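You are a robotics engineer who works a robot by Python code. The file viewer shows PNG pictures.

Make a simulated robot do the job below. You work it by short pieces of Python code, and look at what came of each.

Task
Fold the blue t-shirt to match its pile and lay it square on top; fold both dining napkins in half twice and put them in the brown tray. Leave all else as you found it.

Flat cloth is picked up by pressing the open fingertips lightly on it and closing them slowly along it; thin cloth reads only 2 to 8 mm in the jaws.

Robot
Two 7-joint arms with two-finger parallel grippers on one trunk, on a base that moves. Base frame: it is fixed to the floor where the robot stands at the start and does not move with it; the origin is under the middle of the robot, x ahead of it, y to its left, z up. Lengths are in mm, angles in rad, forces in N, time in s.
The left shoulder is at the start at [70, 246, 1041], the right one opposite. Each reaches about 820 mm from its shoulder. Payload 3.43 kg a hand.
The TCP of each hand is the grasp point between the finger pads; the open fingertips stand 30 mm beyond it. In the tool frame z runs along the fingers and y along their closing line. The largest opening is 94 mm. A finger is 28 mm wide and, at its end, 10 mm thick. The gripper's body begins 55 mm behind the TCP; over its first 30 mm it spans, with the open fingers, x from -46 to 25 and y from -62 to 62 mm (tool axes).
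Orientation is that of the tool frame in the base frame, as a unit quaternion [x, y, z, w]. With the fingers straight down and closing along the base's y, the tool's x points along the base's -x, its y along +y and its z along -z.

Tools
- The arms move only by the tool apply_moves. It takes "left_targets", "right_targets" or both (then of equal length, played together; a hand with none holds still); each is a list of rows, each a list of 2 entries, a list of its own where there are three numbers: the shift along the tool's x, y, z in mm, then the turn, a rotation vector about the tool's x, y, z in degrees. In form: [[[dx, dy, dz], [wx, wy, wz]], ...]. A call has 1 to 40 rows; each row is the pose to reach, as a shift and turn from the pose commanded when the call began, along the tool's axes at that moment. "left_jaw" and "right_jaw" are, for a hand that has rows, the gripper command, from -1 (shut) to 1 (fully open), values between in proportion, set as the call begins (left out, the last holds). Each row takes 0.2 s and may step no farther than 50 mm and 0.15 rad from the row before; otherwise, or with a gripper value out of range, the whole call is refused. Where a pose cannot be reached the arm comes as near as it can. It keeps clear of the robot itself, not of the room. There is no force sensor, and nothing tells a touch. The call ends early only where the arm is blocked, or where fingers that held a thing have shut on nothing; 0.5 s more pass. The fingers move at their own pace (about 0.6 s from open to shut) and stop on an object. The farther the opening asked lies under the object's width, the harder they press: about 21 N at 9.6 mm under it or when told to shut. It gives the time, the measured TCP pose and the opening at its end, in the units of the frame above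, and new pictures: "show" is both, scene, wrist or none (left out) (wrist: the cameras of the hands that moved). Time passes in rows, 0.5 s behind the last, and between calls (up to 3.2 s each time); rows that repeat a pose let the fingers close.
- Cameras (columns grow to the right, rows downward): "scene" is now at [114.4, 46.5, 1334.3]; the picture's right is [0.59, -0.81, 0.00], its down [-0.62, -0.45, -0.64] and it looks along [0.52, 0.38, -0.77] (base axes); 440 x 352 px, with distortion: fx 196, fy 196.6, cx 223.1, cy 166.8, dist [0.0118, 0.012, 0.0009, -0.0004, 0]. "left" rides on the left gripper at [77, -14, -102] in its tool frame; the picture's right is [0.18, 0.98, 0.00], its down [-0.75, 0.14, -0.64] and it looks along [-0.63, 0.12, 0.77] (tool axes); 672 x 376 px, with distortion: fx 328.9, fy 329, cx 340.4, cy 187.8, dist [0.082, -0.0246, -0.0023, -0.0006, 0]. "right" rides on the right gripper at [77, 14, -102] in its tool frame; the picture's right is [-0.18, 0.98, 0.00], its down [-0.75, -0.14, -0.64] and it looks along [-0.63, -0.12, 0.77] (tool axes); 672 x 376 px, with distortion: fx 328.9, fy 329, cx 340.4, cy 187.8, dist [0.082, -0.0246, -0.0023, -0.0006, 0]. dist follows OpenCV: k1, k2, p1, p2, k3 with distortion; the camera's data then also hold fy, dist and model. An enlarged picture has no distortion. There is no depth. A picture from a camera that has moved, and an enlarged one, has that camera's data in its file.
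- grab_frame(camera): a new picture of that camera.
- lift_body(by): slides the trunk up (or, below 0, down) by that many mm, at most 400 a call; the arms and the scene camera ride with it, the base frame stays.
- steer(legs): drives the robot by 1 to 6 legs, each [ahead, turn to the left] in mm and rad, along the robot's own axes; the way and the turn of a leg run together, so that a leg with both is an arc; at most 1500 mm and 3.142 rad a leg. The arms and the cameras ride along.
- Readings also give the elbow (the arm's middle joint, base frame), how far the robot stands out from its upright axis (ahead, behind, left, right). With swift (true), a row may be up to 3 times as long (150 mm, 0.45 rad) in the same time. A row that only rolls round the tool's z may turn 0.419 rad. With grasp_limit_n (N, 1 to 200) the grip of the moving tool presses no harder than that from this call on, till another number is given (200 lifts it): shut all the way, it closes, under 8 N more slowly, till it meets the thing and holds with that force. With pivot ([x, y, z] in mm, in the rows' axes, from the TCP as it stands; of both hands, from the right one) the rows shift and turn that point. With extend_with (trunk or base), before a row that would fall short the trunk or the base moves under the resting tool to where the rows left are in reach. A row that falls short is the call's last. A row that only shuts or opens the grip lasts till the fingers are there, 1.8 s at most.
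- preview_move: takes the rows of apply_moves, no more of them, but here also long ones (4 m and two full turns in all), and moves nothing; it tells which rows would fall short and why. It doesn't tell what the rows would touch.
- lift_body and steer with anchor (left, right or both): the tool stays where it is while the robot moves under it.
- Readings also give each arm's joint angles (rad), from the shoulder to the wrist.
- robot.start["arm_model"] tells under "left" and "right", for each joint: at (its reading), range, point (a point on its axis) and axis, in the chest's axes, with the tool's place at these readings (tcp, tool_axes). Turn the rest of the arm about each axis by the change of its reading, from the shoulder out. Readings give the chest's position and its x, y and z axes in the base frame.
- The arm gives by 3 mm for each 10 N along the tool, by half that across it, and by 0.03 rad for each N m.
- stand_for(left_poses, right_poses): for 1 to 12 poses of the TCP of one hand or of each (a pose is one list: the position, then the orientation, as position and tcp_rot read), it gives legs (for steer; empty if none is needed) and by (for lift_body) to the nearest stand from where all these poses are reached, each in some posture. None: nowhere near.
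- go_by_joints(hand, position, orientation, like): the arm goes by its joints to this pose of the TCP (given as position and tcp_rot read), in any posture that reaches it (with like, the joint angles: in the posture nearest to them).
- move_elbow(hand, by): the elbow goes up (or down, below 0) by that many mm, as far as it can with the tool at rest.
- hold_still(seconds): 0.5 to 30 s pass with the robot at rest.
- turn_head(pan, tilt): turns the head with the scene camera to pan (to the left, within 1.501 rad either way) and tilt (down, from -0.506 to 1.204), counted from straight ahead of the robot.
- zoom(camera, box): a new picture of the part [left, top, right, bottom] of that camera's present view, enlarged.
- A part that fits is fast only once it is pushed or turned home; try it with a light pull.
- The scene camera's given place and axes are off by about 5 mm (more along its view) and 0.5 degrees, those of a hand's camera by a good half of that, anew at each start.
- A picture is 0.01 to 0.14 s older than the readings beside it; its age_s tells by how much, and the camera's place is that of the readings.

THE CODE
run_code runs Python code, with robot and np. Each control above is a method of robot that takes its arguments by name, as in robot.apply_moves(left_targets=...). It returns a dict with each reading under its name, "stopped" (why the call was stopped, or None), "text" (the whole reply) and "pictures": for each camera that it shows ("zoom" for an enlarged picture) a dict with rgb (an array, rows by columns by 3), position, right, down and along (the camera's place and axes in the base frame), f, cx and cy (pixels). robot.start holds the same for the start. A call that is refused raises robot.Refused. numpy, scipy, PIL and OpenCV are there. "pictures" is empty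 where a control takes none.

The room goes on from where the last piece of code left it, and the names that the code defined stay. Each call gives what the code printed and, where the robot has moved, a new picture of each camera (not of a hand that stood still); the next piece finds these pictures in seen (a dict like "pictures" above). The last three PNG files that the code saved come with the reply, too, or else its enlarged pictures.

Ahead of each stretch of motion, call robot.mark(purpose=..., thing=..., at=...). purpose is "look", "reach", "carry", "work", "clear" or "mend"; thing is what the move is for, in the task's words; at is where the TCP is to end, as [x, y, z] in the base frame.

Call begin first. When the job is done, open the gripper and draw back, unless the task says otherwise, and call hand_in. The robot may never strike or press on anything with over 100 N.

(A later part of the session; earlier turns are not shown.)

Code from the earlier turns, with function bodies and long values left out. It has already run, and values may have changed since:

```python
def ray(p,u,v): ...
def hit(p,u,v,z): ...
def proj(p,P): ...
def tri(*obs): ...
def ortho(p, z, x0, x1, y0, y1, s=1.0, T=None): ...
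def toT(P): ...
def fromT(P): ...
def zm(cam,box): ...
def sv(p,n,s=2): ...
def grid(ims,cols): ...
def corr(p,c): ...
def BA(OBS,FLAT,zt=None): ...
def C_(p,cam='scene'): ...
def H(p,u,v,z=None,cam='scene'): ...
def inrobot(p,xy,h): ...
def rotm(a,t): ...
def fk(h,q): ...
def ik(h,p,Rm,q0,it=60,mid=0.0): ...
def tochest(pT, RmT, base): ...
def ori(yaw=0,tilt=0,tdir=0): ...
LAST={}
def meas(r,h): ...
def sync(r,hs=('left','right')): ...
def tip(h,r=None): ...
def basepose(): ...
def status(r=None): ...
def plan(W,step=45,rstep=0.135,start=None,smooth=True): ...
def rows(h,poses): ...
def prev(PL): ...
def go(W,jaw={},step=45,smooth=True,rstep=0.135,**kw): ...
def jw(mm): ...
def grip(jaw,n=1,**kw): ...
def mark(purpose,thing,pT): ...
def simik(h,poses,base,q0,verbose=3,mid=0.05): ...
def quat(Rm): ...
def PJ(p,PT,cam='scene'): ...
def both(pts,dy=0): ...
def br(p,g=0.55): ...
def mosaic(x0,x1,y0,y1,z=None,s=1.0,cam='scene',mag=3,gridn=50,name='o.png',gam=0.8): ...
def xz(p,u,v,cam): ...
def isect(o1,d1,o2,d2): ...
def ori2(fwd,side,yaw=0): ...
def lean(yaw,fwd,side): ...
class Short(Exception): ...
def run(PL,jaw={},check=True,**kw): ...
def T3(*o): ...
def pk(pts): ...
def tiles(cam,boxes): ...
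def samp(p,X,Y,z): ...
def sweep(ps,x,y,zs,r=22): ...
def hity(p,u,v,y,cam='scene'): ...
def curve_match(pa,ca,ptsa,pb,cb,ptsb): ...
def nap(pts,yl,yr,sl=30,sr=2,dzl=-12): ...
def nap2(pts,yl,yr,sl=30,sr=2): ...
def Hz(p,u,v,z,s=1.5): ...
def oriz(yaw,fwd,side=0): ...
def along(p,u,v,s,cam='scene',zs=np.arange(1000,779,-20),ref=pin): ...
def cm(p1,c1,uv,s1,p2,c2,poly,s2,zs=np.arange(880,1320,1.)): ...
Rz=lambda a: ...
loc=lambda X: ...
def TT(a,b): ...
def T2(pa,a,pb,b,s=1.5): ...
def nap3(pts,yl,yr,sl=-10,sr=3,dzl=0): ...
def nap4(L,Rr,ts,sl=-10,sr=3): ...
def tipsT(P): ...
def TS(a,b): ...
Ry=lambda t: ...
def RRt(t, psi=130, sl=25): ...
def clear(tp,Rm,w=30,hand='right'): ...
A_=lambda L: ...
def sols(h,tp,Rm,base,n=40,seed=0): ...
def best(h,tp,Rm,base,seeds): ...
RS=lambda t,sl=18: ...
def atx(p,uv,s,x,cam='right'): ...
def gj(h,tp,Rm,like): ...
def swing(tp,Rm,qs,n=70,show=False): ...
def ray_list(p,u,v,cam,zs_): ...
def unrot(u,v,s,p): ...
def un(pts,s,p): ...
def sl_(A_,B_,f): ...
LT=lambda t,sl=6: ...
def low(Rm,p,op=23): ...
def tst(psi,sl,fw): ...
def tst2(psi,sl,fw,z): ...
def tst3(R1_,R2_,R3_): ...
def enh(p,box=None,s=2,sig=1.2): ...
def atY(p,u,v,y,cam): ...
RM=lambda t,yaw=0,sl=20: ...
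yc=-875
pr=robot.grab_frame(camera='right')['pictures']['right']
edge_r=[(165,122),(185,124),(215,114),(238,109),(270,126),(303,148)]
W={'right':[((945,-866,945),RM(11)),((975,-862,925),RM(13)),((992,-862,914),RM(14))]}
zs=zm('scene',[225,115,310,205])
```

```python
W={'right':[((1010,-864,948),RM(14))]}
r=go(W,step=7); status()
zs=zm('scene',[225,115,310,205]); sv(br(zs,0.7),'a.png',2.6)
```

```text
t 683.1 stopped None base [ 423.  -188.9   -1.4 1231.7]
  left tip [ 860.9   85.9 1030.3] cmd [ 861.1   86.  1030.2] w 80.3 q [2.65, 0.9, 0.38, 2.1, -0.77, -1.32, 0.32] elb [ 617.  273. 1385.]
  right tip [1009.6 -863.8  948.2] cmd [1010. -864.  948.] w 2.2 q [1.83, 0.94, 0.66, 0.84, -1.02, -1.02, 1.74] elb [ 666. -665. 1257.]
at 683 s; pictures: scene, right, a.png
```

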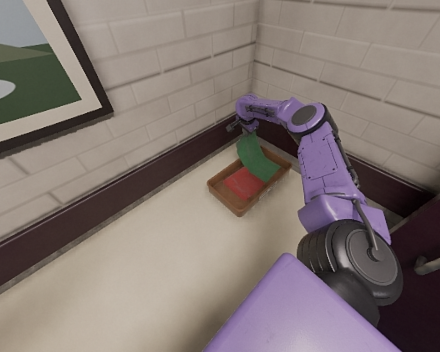

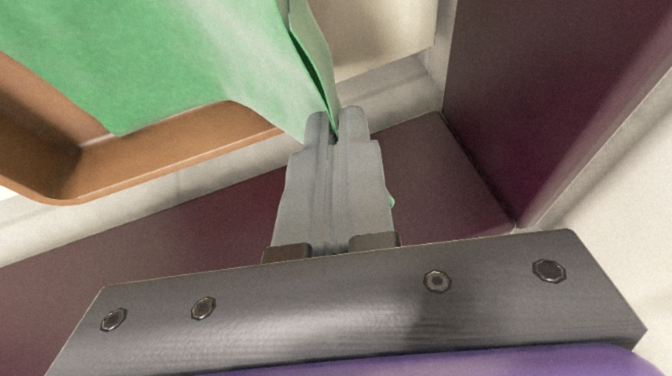

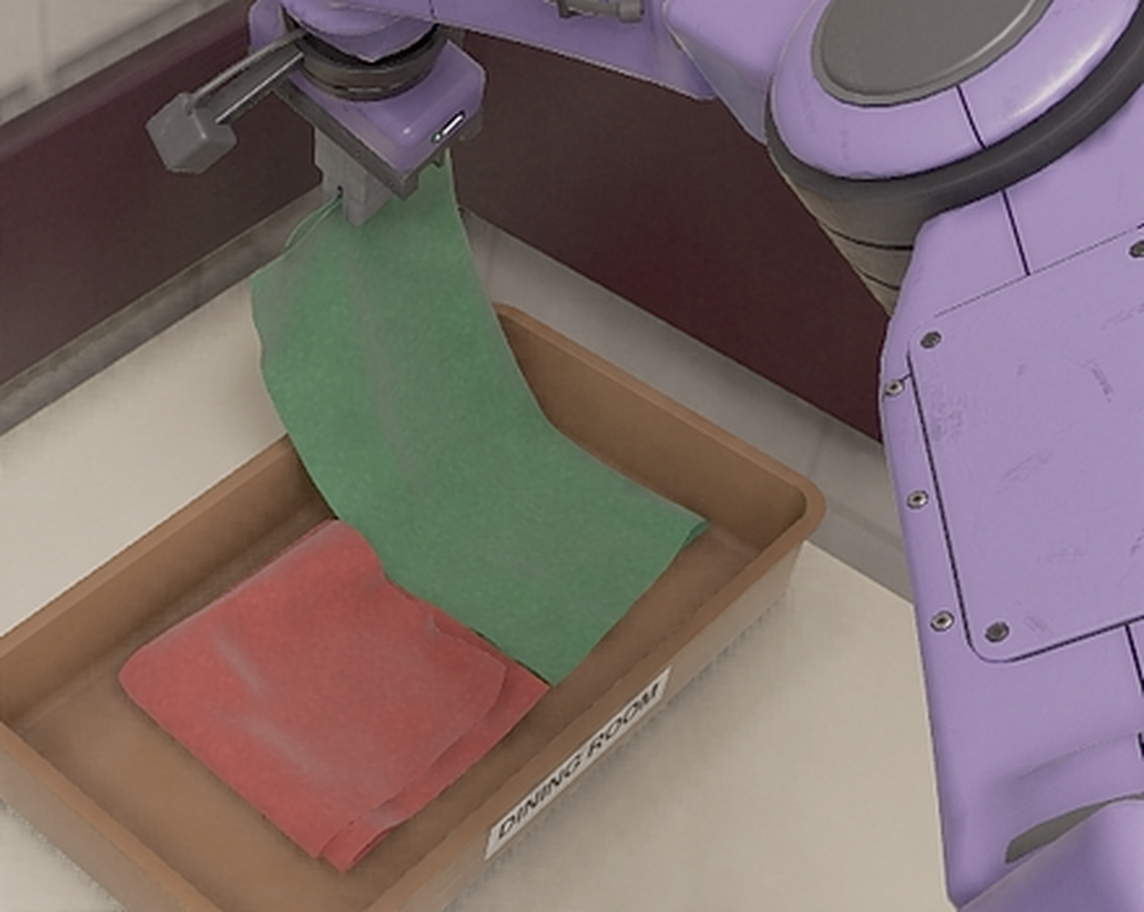

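```python
pr=robot.grab_frame(camera='right')['pictures']['right']
for n,uv,z in [('endOpen',(553,686),787),('endMid',(625,610),787),('endClosed',(708,522),790),('open1',(470,625),787),('closed1',(640,485),790),('closed2',(580,450),790)]:
    print(n,Hz(zs,*uv,z,2.6))
print(T3((zs,'scene',708/2.6,522/2.6),(pr,'right',118,137)))
zs2=zm('scene',[232,125,280,172]); sv(br(zs2,0.7),'a.png',2.6)
zr=zm('right',[200,0,450,220]); sv(br(zr,0.9),'b.png',1.8)
```

```text
endOpen [ 822. -810.  787.]
endMid [ 826. -875.  787.]
endClosed [ 831. -952.  790.]
open1 [ 874. -812.  787.]
closed1 [ 871. -949.  790.]
closed2 [ 909. -948.  790.]
(array([ 830.4, -951.1,  791.7]), [0.7, 0.7])
at 683 s; pictures: a.png, b.png
```

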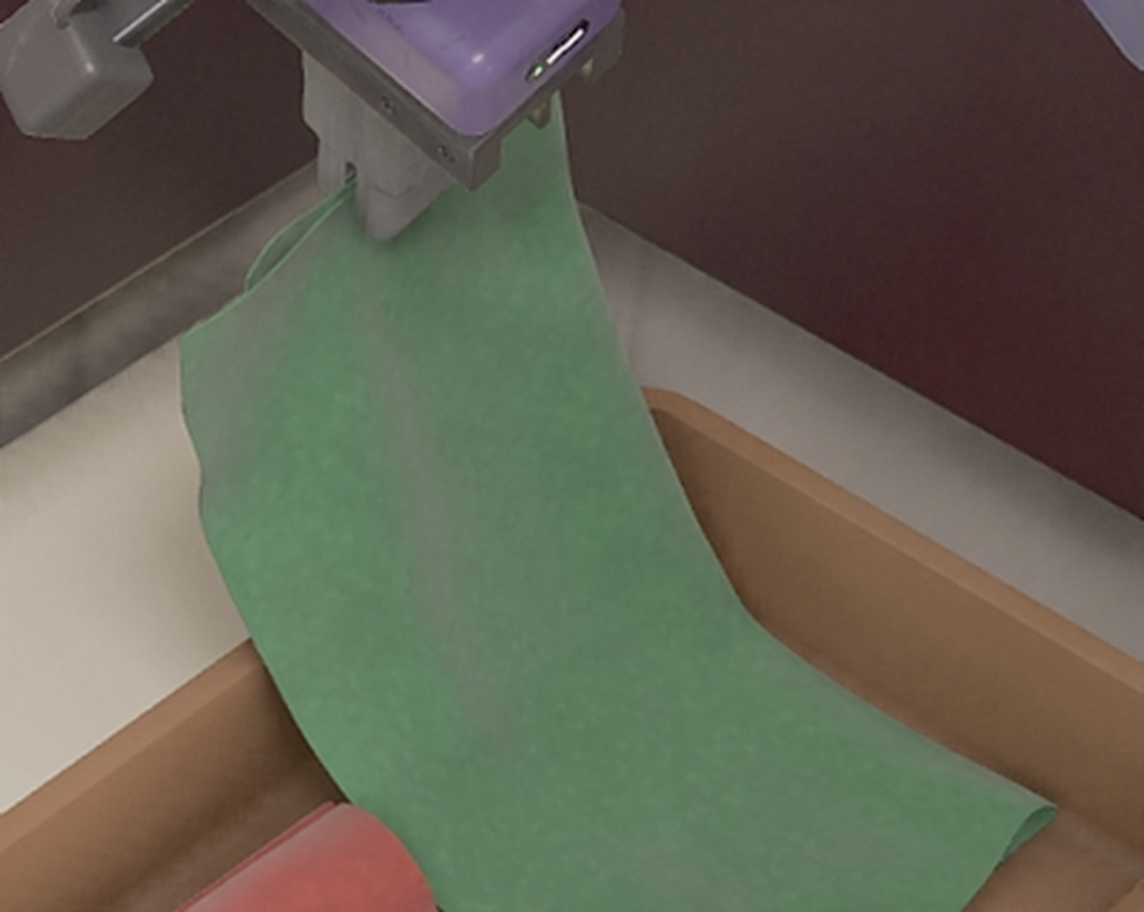

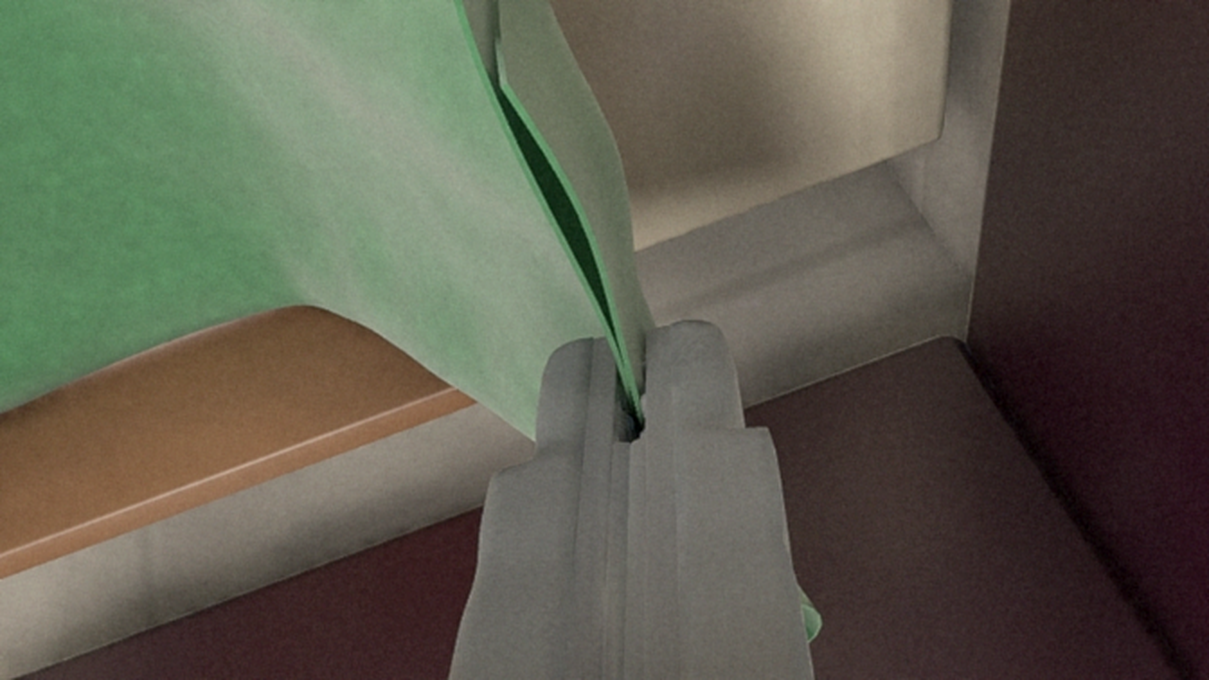

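```python
Rm=RM(14); tp=tip('right'); E=tp-14*Rm[:,2]; print('edge pt',np.round(E))
for z in range(925,975,6):
    X=H(zs2,181/2.6,337/2.6,z); print('open corner',np.round(X),round(np.linalg.norm(X-E)),np.round(Rm.T@(X-tp)))
c=C_(zr,'right')
a=H(zr,815/1.8,622/1.8,900,'right'); b=H(zr,815/1.8,622/1.8,1000,'right')
for z in range(935,985,8):
    X=a+(b-a)*(z-900)/100; print('closed corner',np.round(X),round(np.linalg.norm(X-E)))
```

```text
edge pt [1006. -859.  961.]
open corner [1022. -804.  925.] 67 [65.  7.  4.]
open corner [1018. -799.  931.] 68 [67.  4. -5.]
open corner [1013. -793.  937.] 70 [ 70.   0. -13.]
open corner [1008. -788.  943.] 73 [ 73.  -3. -22.]
open corner [1003. -782.  949.] 78 [ 76.  -6. -30.]
open corner [ 998. -777.  955.] 83 [ 79.  -9. -39.]
open corner [ 993. -771.  961.] 89 [ 81. -13. -47.]
open corner [ 989. -766.  967.] 95 [ 84. -16. -55.]
open corner [ 984. -760.  973.] 102 [ 87. -19. -64.]
closed corner [1034. -976.  935.] 123
closed corner [1032. -960.  943.] 105
closed corner [1029. -943.  951.] 87
closed corner [1027. -926.  959.] 70
closed corner [1024. -909.  967.] 54
closed corner [1022. -892.  975.] 39
closed corner [1019. -876.  983.] 30
at 683 s; pictures: none, as the robot has not moved
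```

```python
W={'right':[((1004,-872,912),RM(14)),((972,-878,889),RM(16)),((912,-881,853),RM(19,1)),((864,-882,824),RM(22,2))]}
mark('work','green napkin',(843,-882,806))
r=go(W,step=14); status()
zs=zm('scene',[230,125,305,200]); sv(br(zs,0.7),'a.png',2.6)
```

```text
t 686.9 stopped None base [ 423.2 -188.9   -1.4 1232.6]
  left tip [ 861.1   85.9 1030.2] cmd [ 861.1   86.  1030.2] w 80.3 q [2.65, 0.9, 0.38, 2.1, -0.77, -1.32, 0.32] elb [ 617.  273. 1385.]
  right tip [ 864.2 -882.1  824. ] cmd [ 864. -882.  824.] w 2.2 q [1.97, 1.43, 0.43, 1.36, -1.73, -0.54, 1.97] elb [ 539. -723. 1228.]
at 687 s; pictures: scene, right, a.png
```

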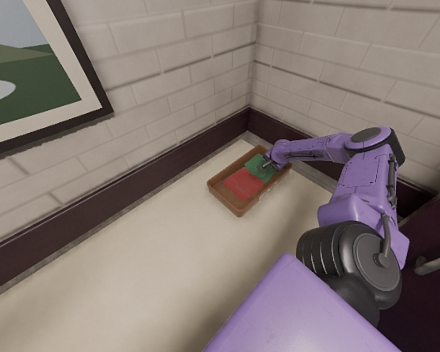

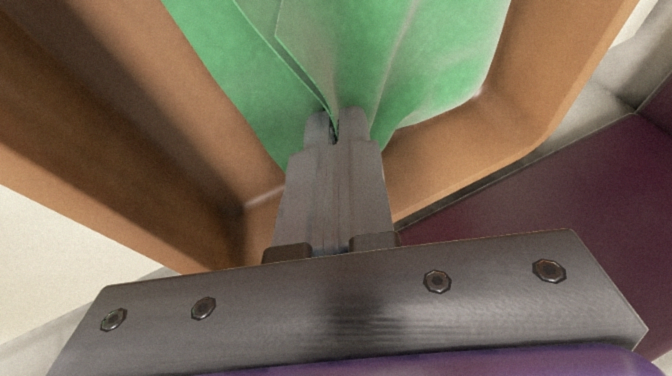

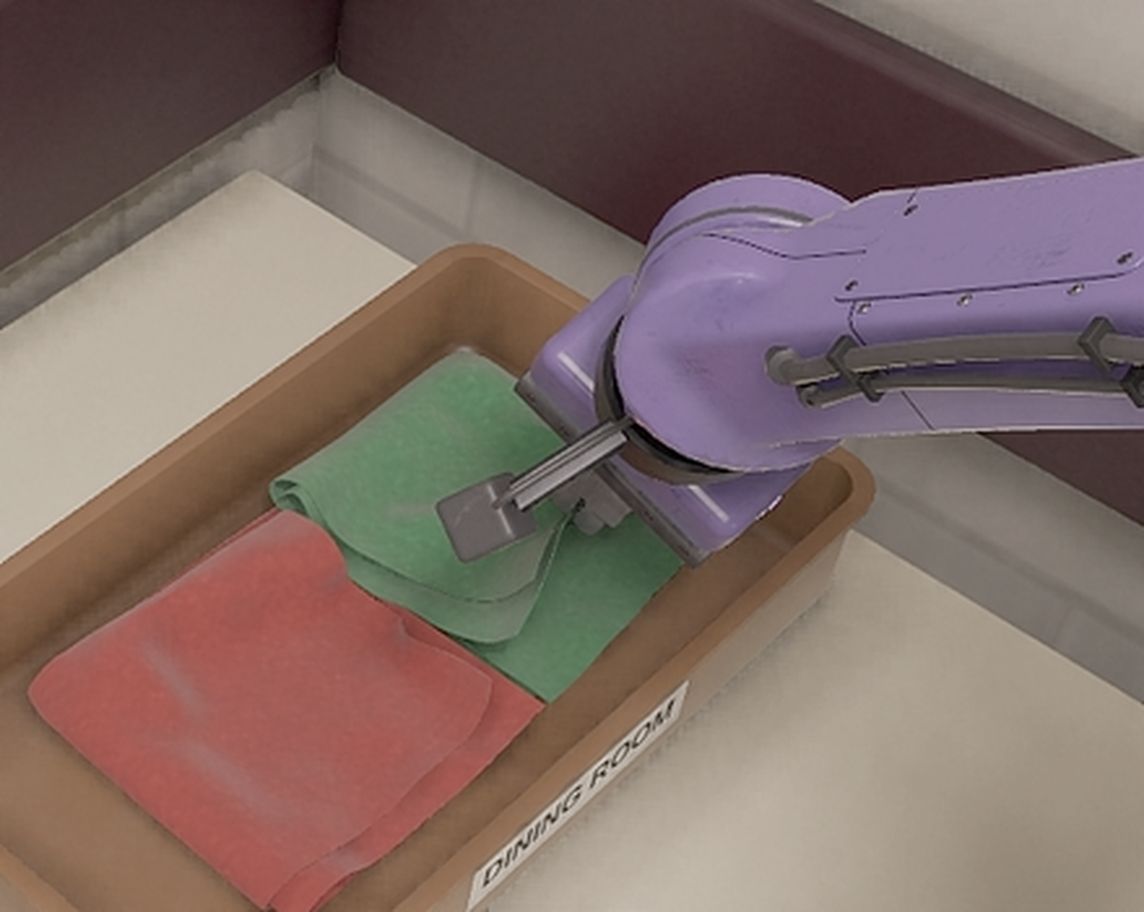

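```python
pr=robot.grab_frame(camera='right')['pictures']['right']
for n,uv,z in [('endOpen',(550,700),787),('endMid',(640,605),787),('foldOpen',(271,490),797),('foldClosed',(452,353),797),('topOpen1',(515,637),825),('topOpen2',(520,593),828)]:
    print(n,Hz(zs,*uv,z,2.6))
print('fold closed (right cam)',np.round(H(pr,484,88,795,'right')), 'end (right cam)',[np.round(H(pr,u,v,787,'right')) for u,v in [(165,3),(220,90),(285,172)]])
for p_,Rm in [((845,-882,808),RM(27,2))]:
    for w in (2,26):
        P=clear(p_,Rm,w); Q=P[P[:,0]<800]; print(w,'near rim',np.round(Q[Q[:,2].argmin()]),'lowest',np.round(P[P[:,2].argmin()]))
```

```text
endOpen [ 823. -812.  787.]
endMid [ 828. -879.  787.]
foldOpen [ 973. -812.  797.]
foldClosed [ 973. -935.  797.]
topOpen1 [ 837. -799.  825.]
topOpen2 [ 848. -816.  828.]
fold closed (right cam) [ 975. -938.  795.] end (right cam) [array([ 823., -826.,  787.]), array([ 824., -864.,  787.]), array([ 832., -938.,  787.])]
2 near rim [ 756. -833.  843.] lowest [ 837. -869.  799.]
26 near rim [ 756. -833.  843.] lowest [ 826. -869.  793.]
at 687 s; pictures: none, as the robot has not moved
```

```python
W={'right':[((843,-883,808),RM(27,2))]}
r=go(W,step=9); status()
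zs=zm('scene',[235,130,300,192]); sv(br(zs,0.7),'a.png',2.6)
pr=robot.grab_frame(camera='right')['pictures']['right']
print('fold closed',np.round(H(pr,484,88,795,'right')))
```

```text
t 688.1 stopped None base [ 423.  -188.9   -1.4 1232.6]
  left tip [ 860.9   85.8 1030.3] cmd [ 861.1   86.  1030.2] w 80.3 q [2.65, 0.9, 0.38, 2.1, -0.77, -1.32, 0.32] elb [ 617.  273. 1385.]
  right tip [ 843.1 -882.6  808.4] cmd [ 843. -883.  808.] w 2.2 q [1.96, 1.54, 0.42, 1.41, -1.95, -0.42, 2.07] elb [ 511. -726. 1216.]
fold closed [ 948. -929.  795.]
at 688 s; pictures: scene, right, a.png
```

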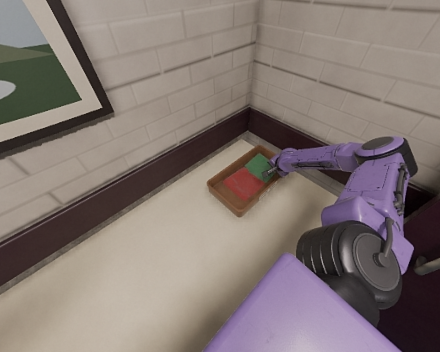

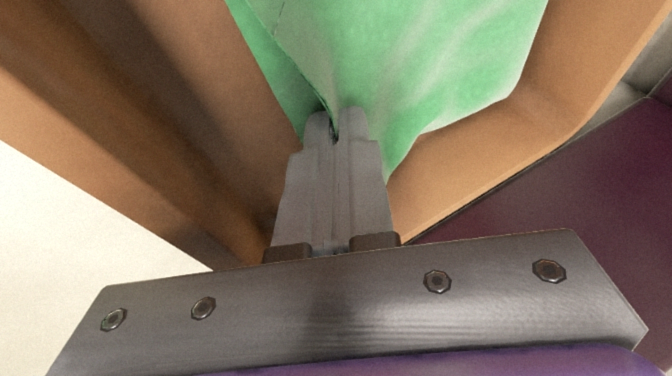

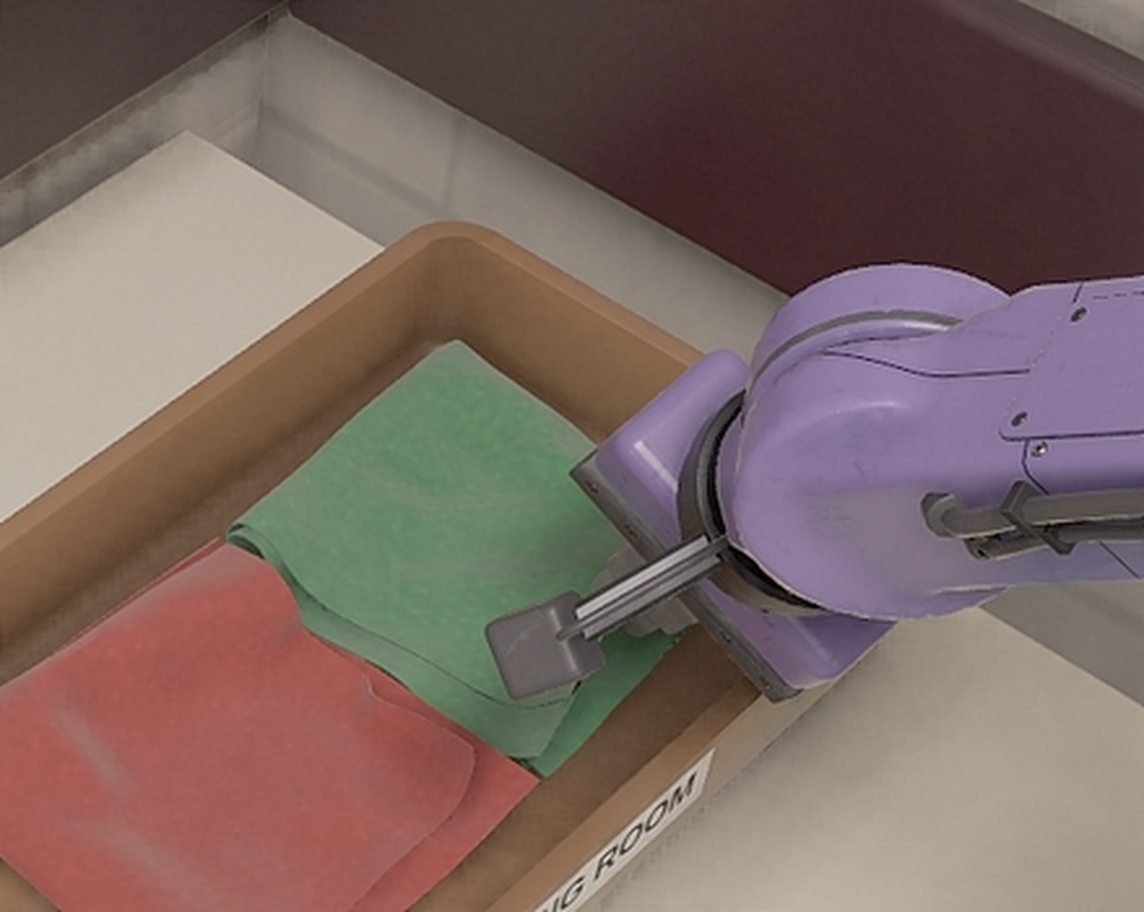

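```python
for n,uv,z in [('endOpen',(545,778),787),('endMid',(660,660),787),('foldOpen',(226,532),795),('foldClosed',(457,340),795),('topOpen1',(540,757),808)]:
    print(n,Hz(zs,*uv,z,2.6))
print([np.round(H(pr,u,v,787,'right')) for u,v in [(226,3),(265,80),(300,140)]], np.round(H(pr,510,95,795,'right')))
zr=zm('right',[200,0,450,220]); sv(br(zr,1.1),'b.png',1.8)
```

```text
endOpen [ 822. -811.  787.]
endMid [ 826. -880.  787.]
foldOpen [ 966. -814.  795.]
foldClosed [ 971. -951.  795.]
topOpen1 [ 820. -800.  808.]
[array([ 822., -824.,  787.]), array([ 824., -856.,  787.]), array([ 828., -897.,  787.])] [ 977. -953.  795.]
at 688 s; pictures: b.png
```

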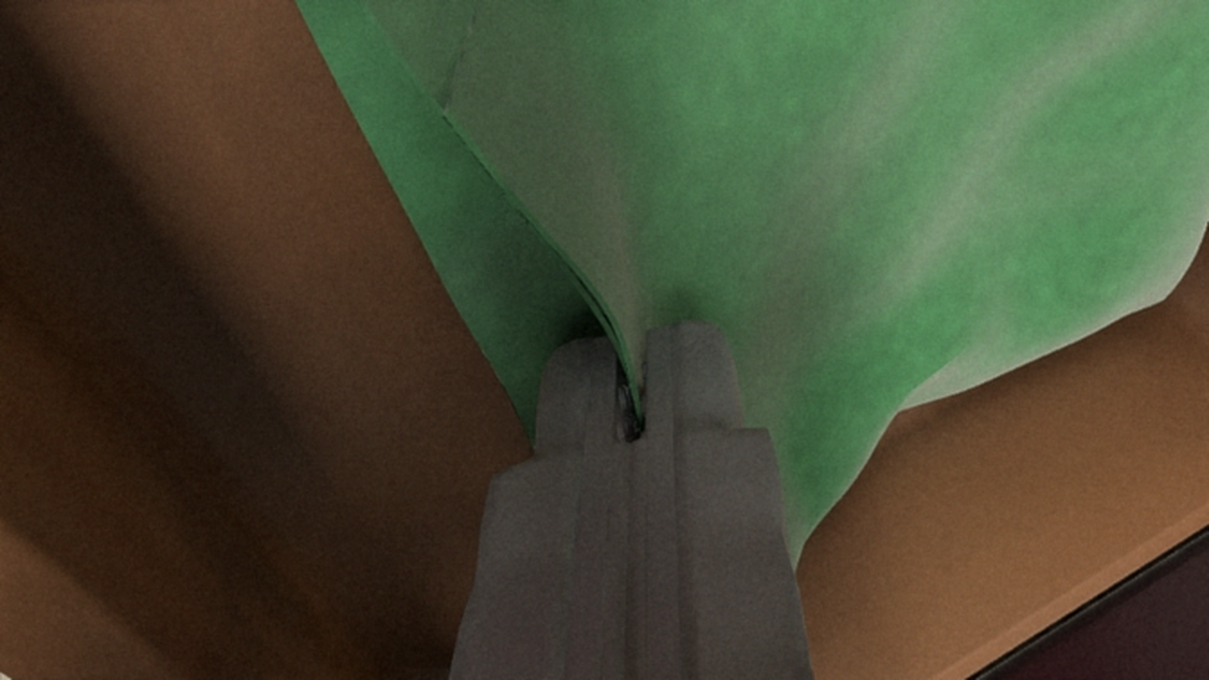

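```python
mark('clear','green napkin',(790,-740,1000))
r=grip({'right':jw(28)})
W={'right':[((838,-879,824),RM(26,2)),((831,-870,852),RM(23,2)),((815,-825,925),RM(14,2)),((790,-760,1010),RM(5,10,14))]}
r=go(W,step=25); status()
zs=zm('scene',[200,130,305,222]); sv(br(zs,0.7),'a.png',2.6)
```

```text
t 691.4 stopped None base [ 423.2 -189.1   -1.4 1232.6]
  left tip [ 861.1   85.7 1030.3] cmd [ 861.1   86.  1030.2] w 80.3 q [2.65, 0.9, 0.38, 2.1, -0.77, -1.32, 0.32] elb [ 617.  273. 1385.]
  right tip [ 790.  -760.1 1010.8] cmd [ 790. -760. 1010.] w 28.2 q [2.05, 1.89, 1.16, 2.0, -1.31, -1.91, 2.12] elb [ 427. -718. 1192.]
at 691 s; pictures: scene, right, a.png
```

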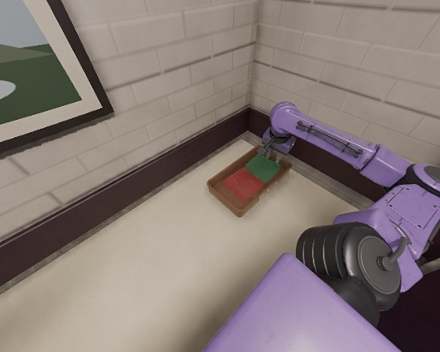

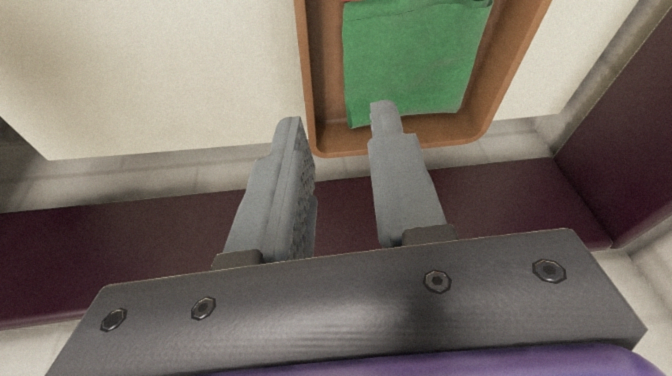

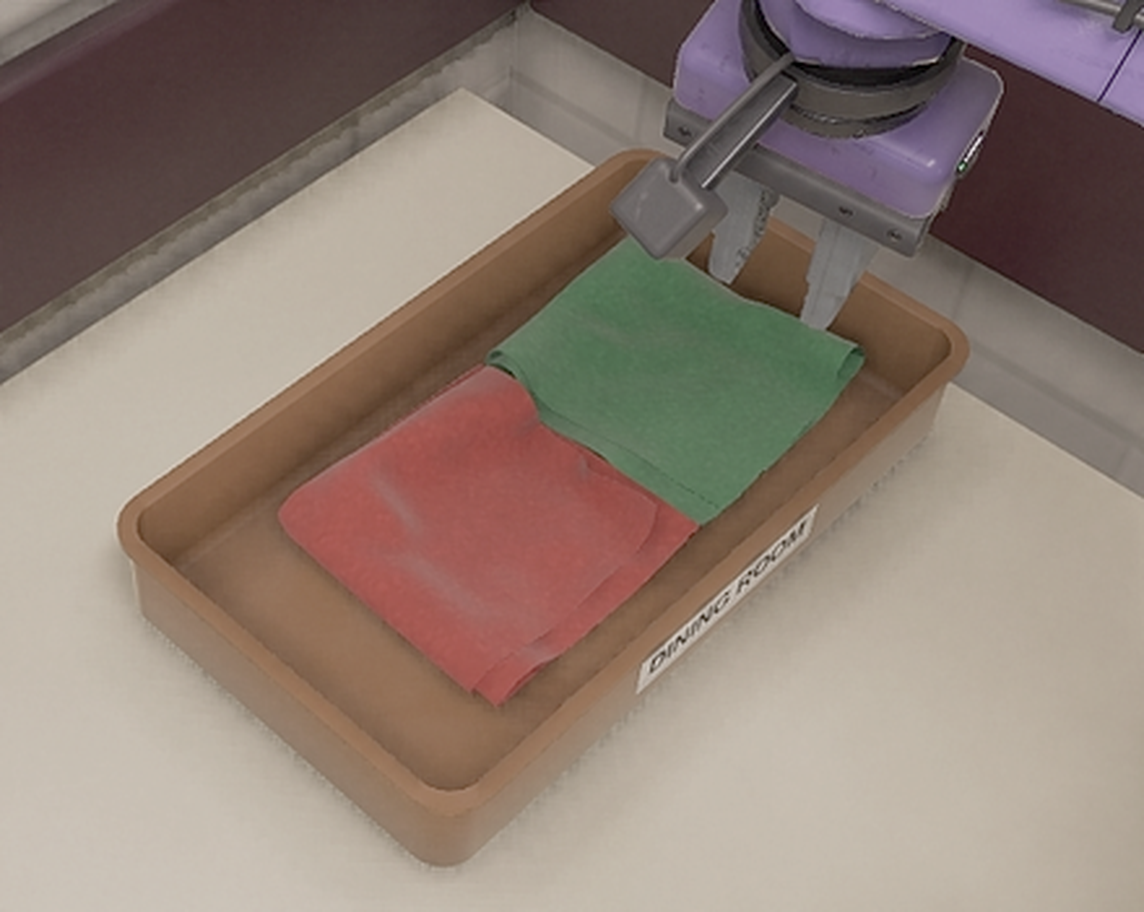

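```python
zs2=zm('scene',[220,150,285,202]); sv(br(zs2,0.7),'a.png',2.6)
zr=zm('right',[300,0,540,140]); sv(br(zr,0.9),'b.png',2)
for n,uv,z in [('g nearL',(700,525),790),('g nearR',(864,352),798),('g farL',(487,358),796),('r nearR',(697,527),787),('r nearL',(497,706),788),('r farL',(279,515),795),('r farR',(483,365),795)]:
    print(n,Hz(zs,*uv,z,2.6))
```

```text
g nearL [ 822. -807.  790.]
g nearR [ 829. -955.  798.]
g farL [ 966. -813.  796.]
r nearR [ 823. -807.  787.]
r nearL [ 823. -659.  788.]
r farL [ 967. -662.  795.]
r farR [ 964. -808.  795.]
at 691 s; pictures: a.png, b.png
```

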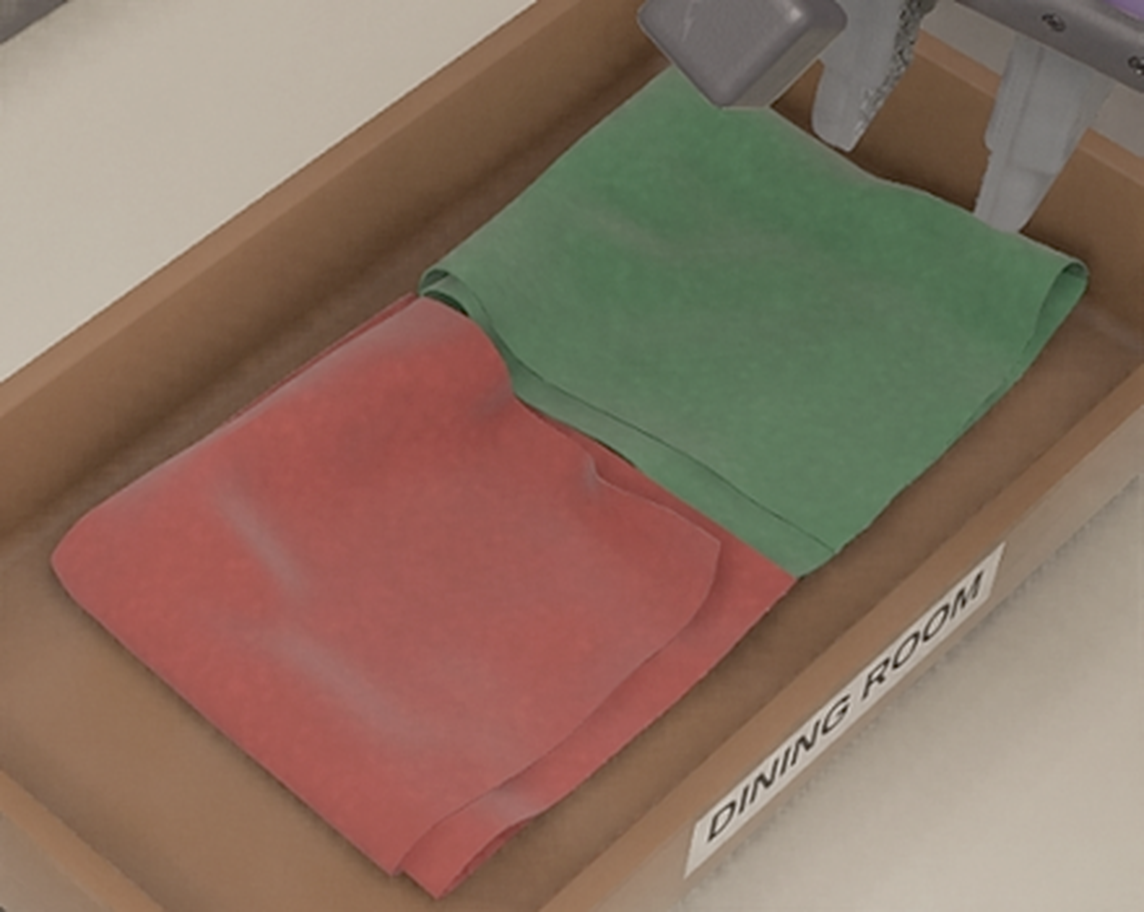

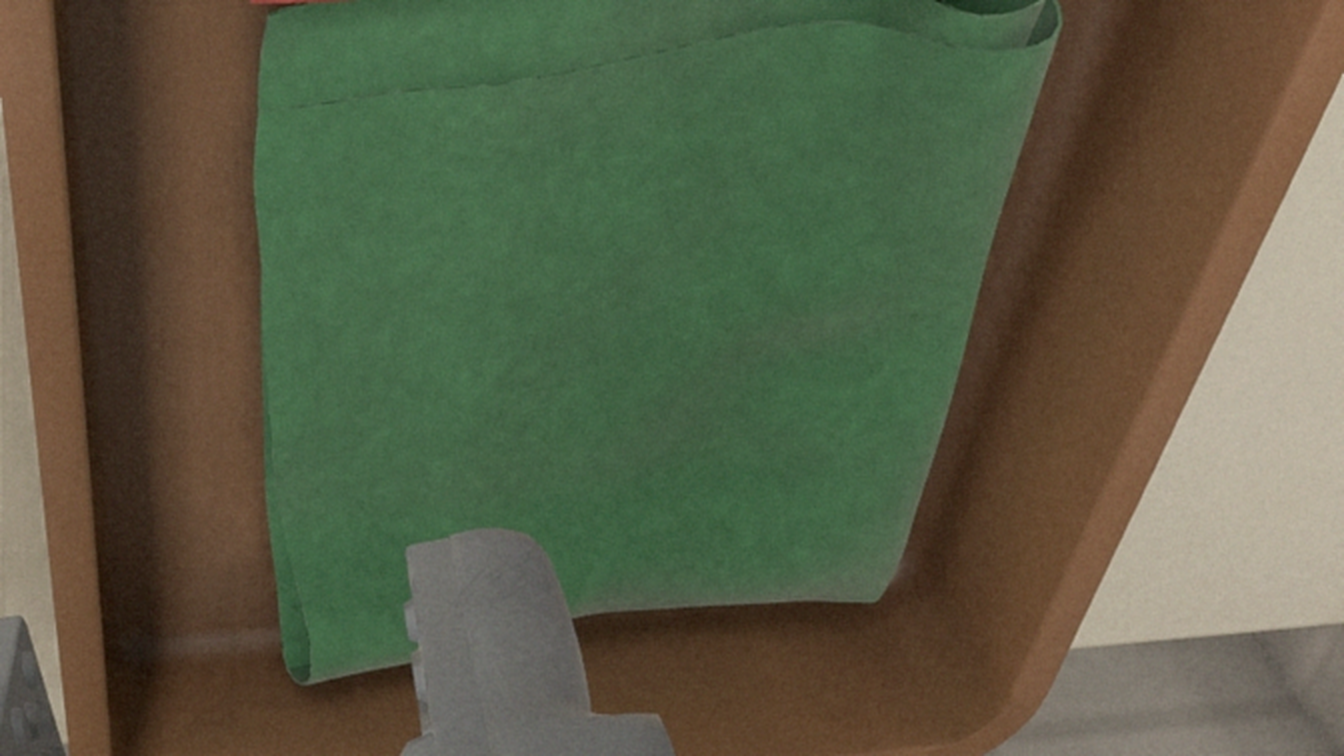

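```python
W={'right':[((790,-600,1060),RM(5,40,6))]}
simik('right',A_([((790,-680,1035),RM(5,25,10))]+W['right']),basepose(),np.array(LAST['right_joint angles']),verbose=1)
mark('clear','green napkin',(790,-600,1060))
r=go(W,jaw={'right':1},step=45); status()
zt=zm('scene',[200,135,305,222]); sv(br(zt,0.7),'a.png',2.2)
mark('look','blue t-shirt',(790,-600,1060))
r=robot.turn_head(pan=0.95,tilt=0.85); sync(r)
ps=r['pictures']['scene']; sv(br(ps,0.7),'b.png',2.4)
```

```text
right 0 [ 790. -680. 1035.] q [2.01, 1.87, 1.16, 2.15, -1.23, -1.87, 2.01] err 0.0 0.0 elb [  22. -531.  -35.]
right 1 [ 790. -600. 1060.] q [2.0, 1.77, 1.23, 2.27, -1.05, -1.92, 1.98] err 0.0 0.0 elb [  47. -536.  -21.]
t 693.0 stopped None base [ 423.2 -188.8   -1.4 1232.6]
  left tip [ 861.    86.  1030.2] cmd [ 861.1   86.  1030.2] w 80.3 q [2.65, 0.9, 0.38, 2.1, -0.77, -1.32, 0.32] elb [ 617.  273. 1385.]
  right tip [ 789.6 -600.  1060.4] cmd [ 790. -600. 1060.] w 93.9 q [2.06, 1.77, 1.27, 2.28, -0.93, -2.05, 2.05] elb [ 458. -726. 1211.]
at 695 s; pictures: scene, right, a.png, b.png
```

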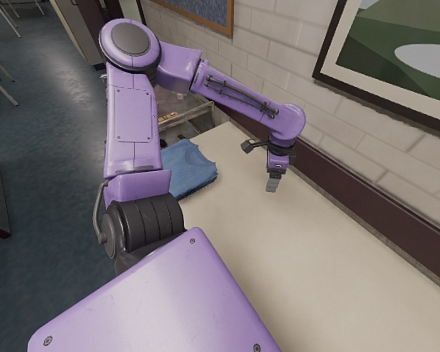

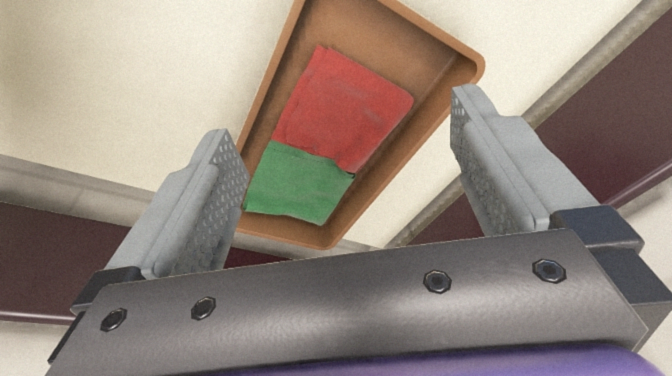

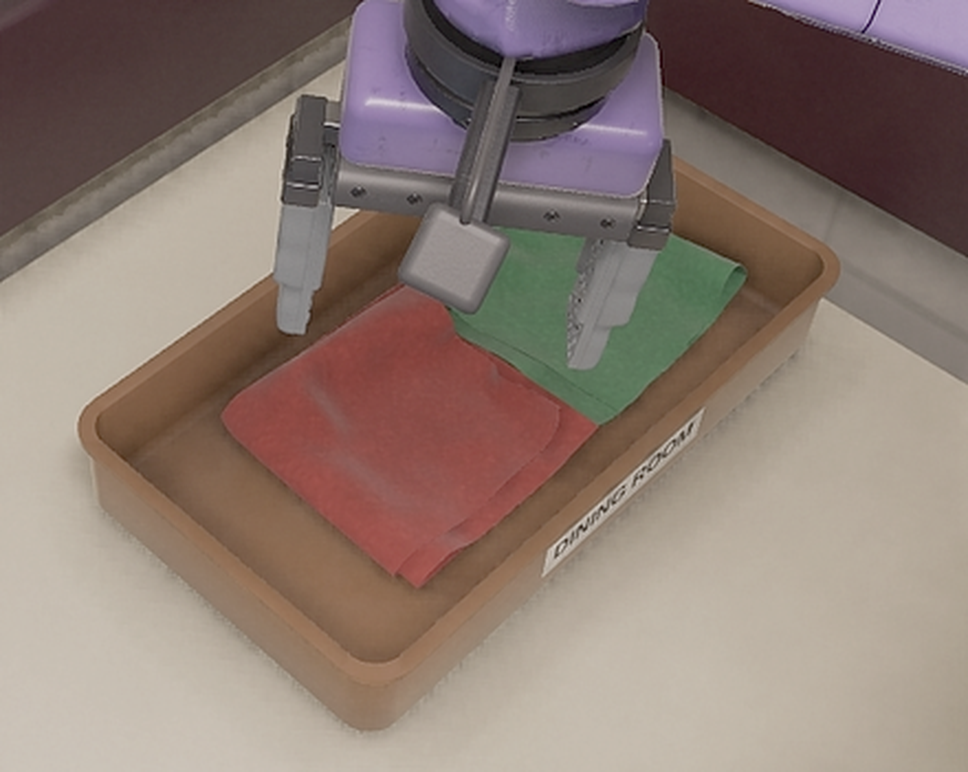

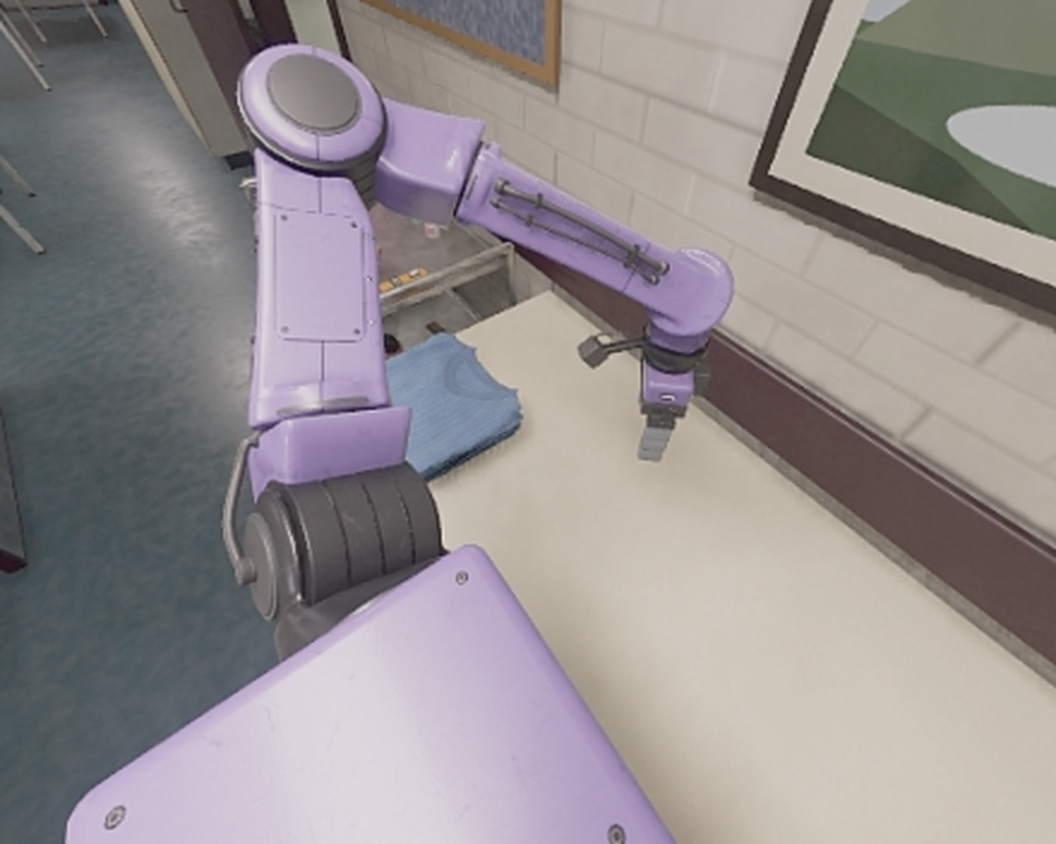

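```python
zs=zm('scene',[150,128,230,208]); sv(br(zs,0.7),'a.png',2.2)
zr=zm('right',[220,20,440,240]); sv(br(zr,0.9),'b.png',2)
print([np.round(H(ps,u/2.4,v/2.4,z)) for u,v,z in [(517,392,842),(445,335,842),(420,472,842),(518,428,783)]])
```

```text
[array([853., 384., 842.]), array([824., 614., 842.]), array([616., 337., 842.]), array([828., 349., 783.])]
at 695 s; pictures: a.png, b.png
```

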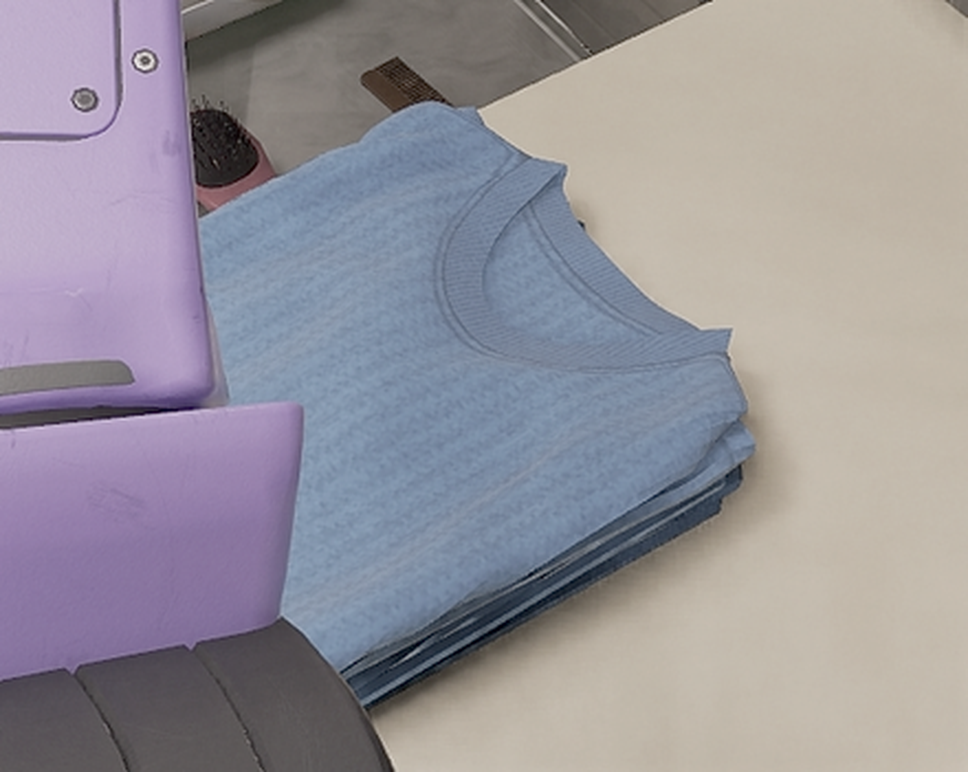

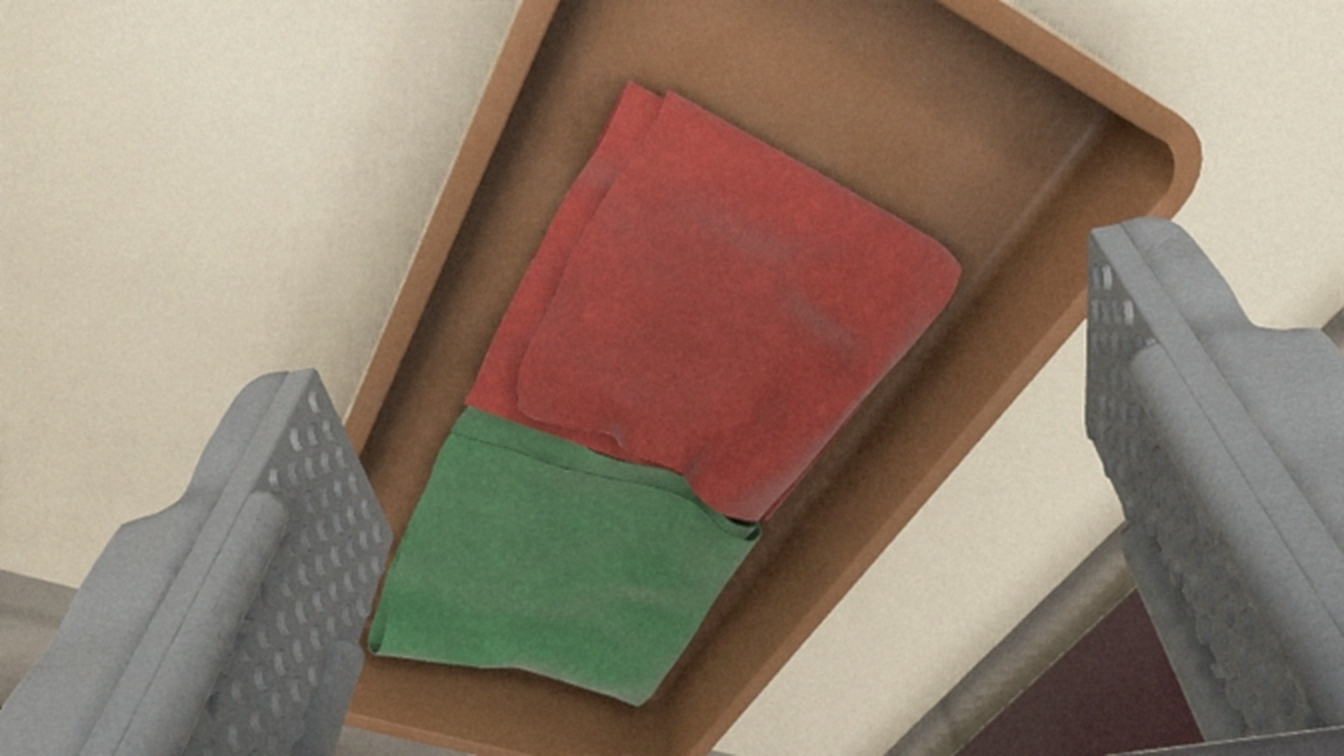

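Request:
hand_in()

```text
Handed in.
```

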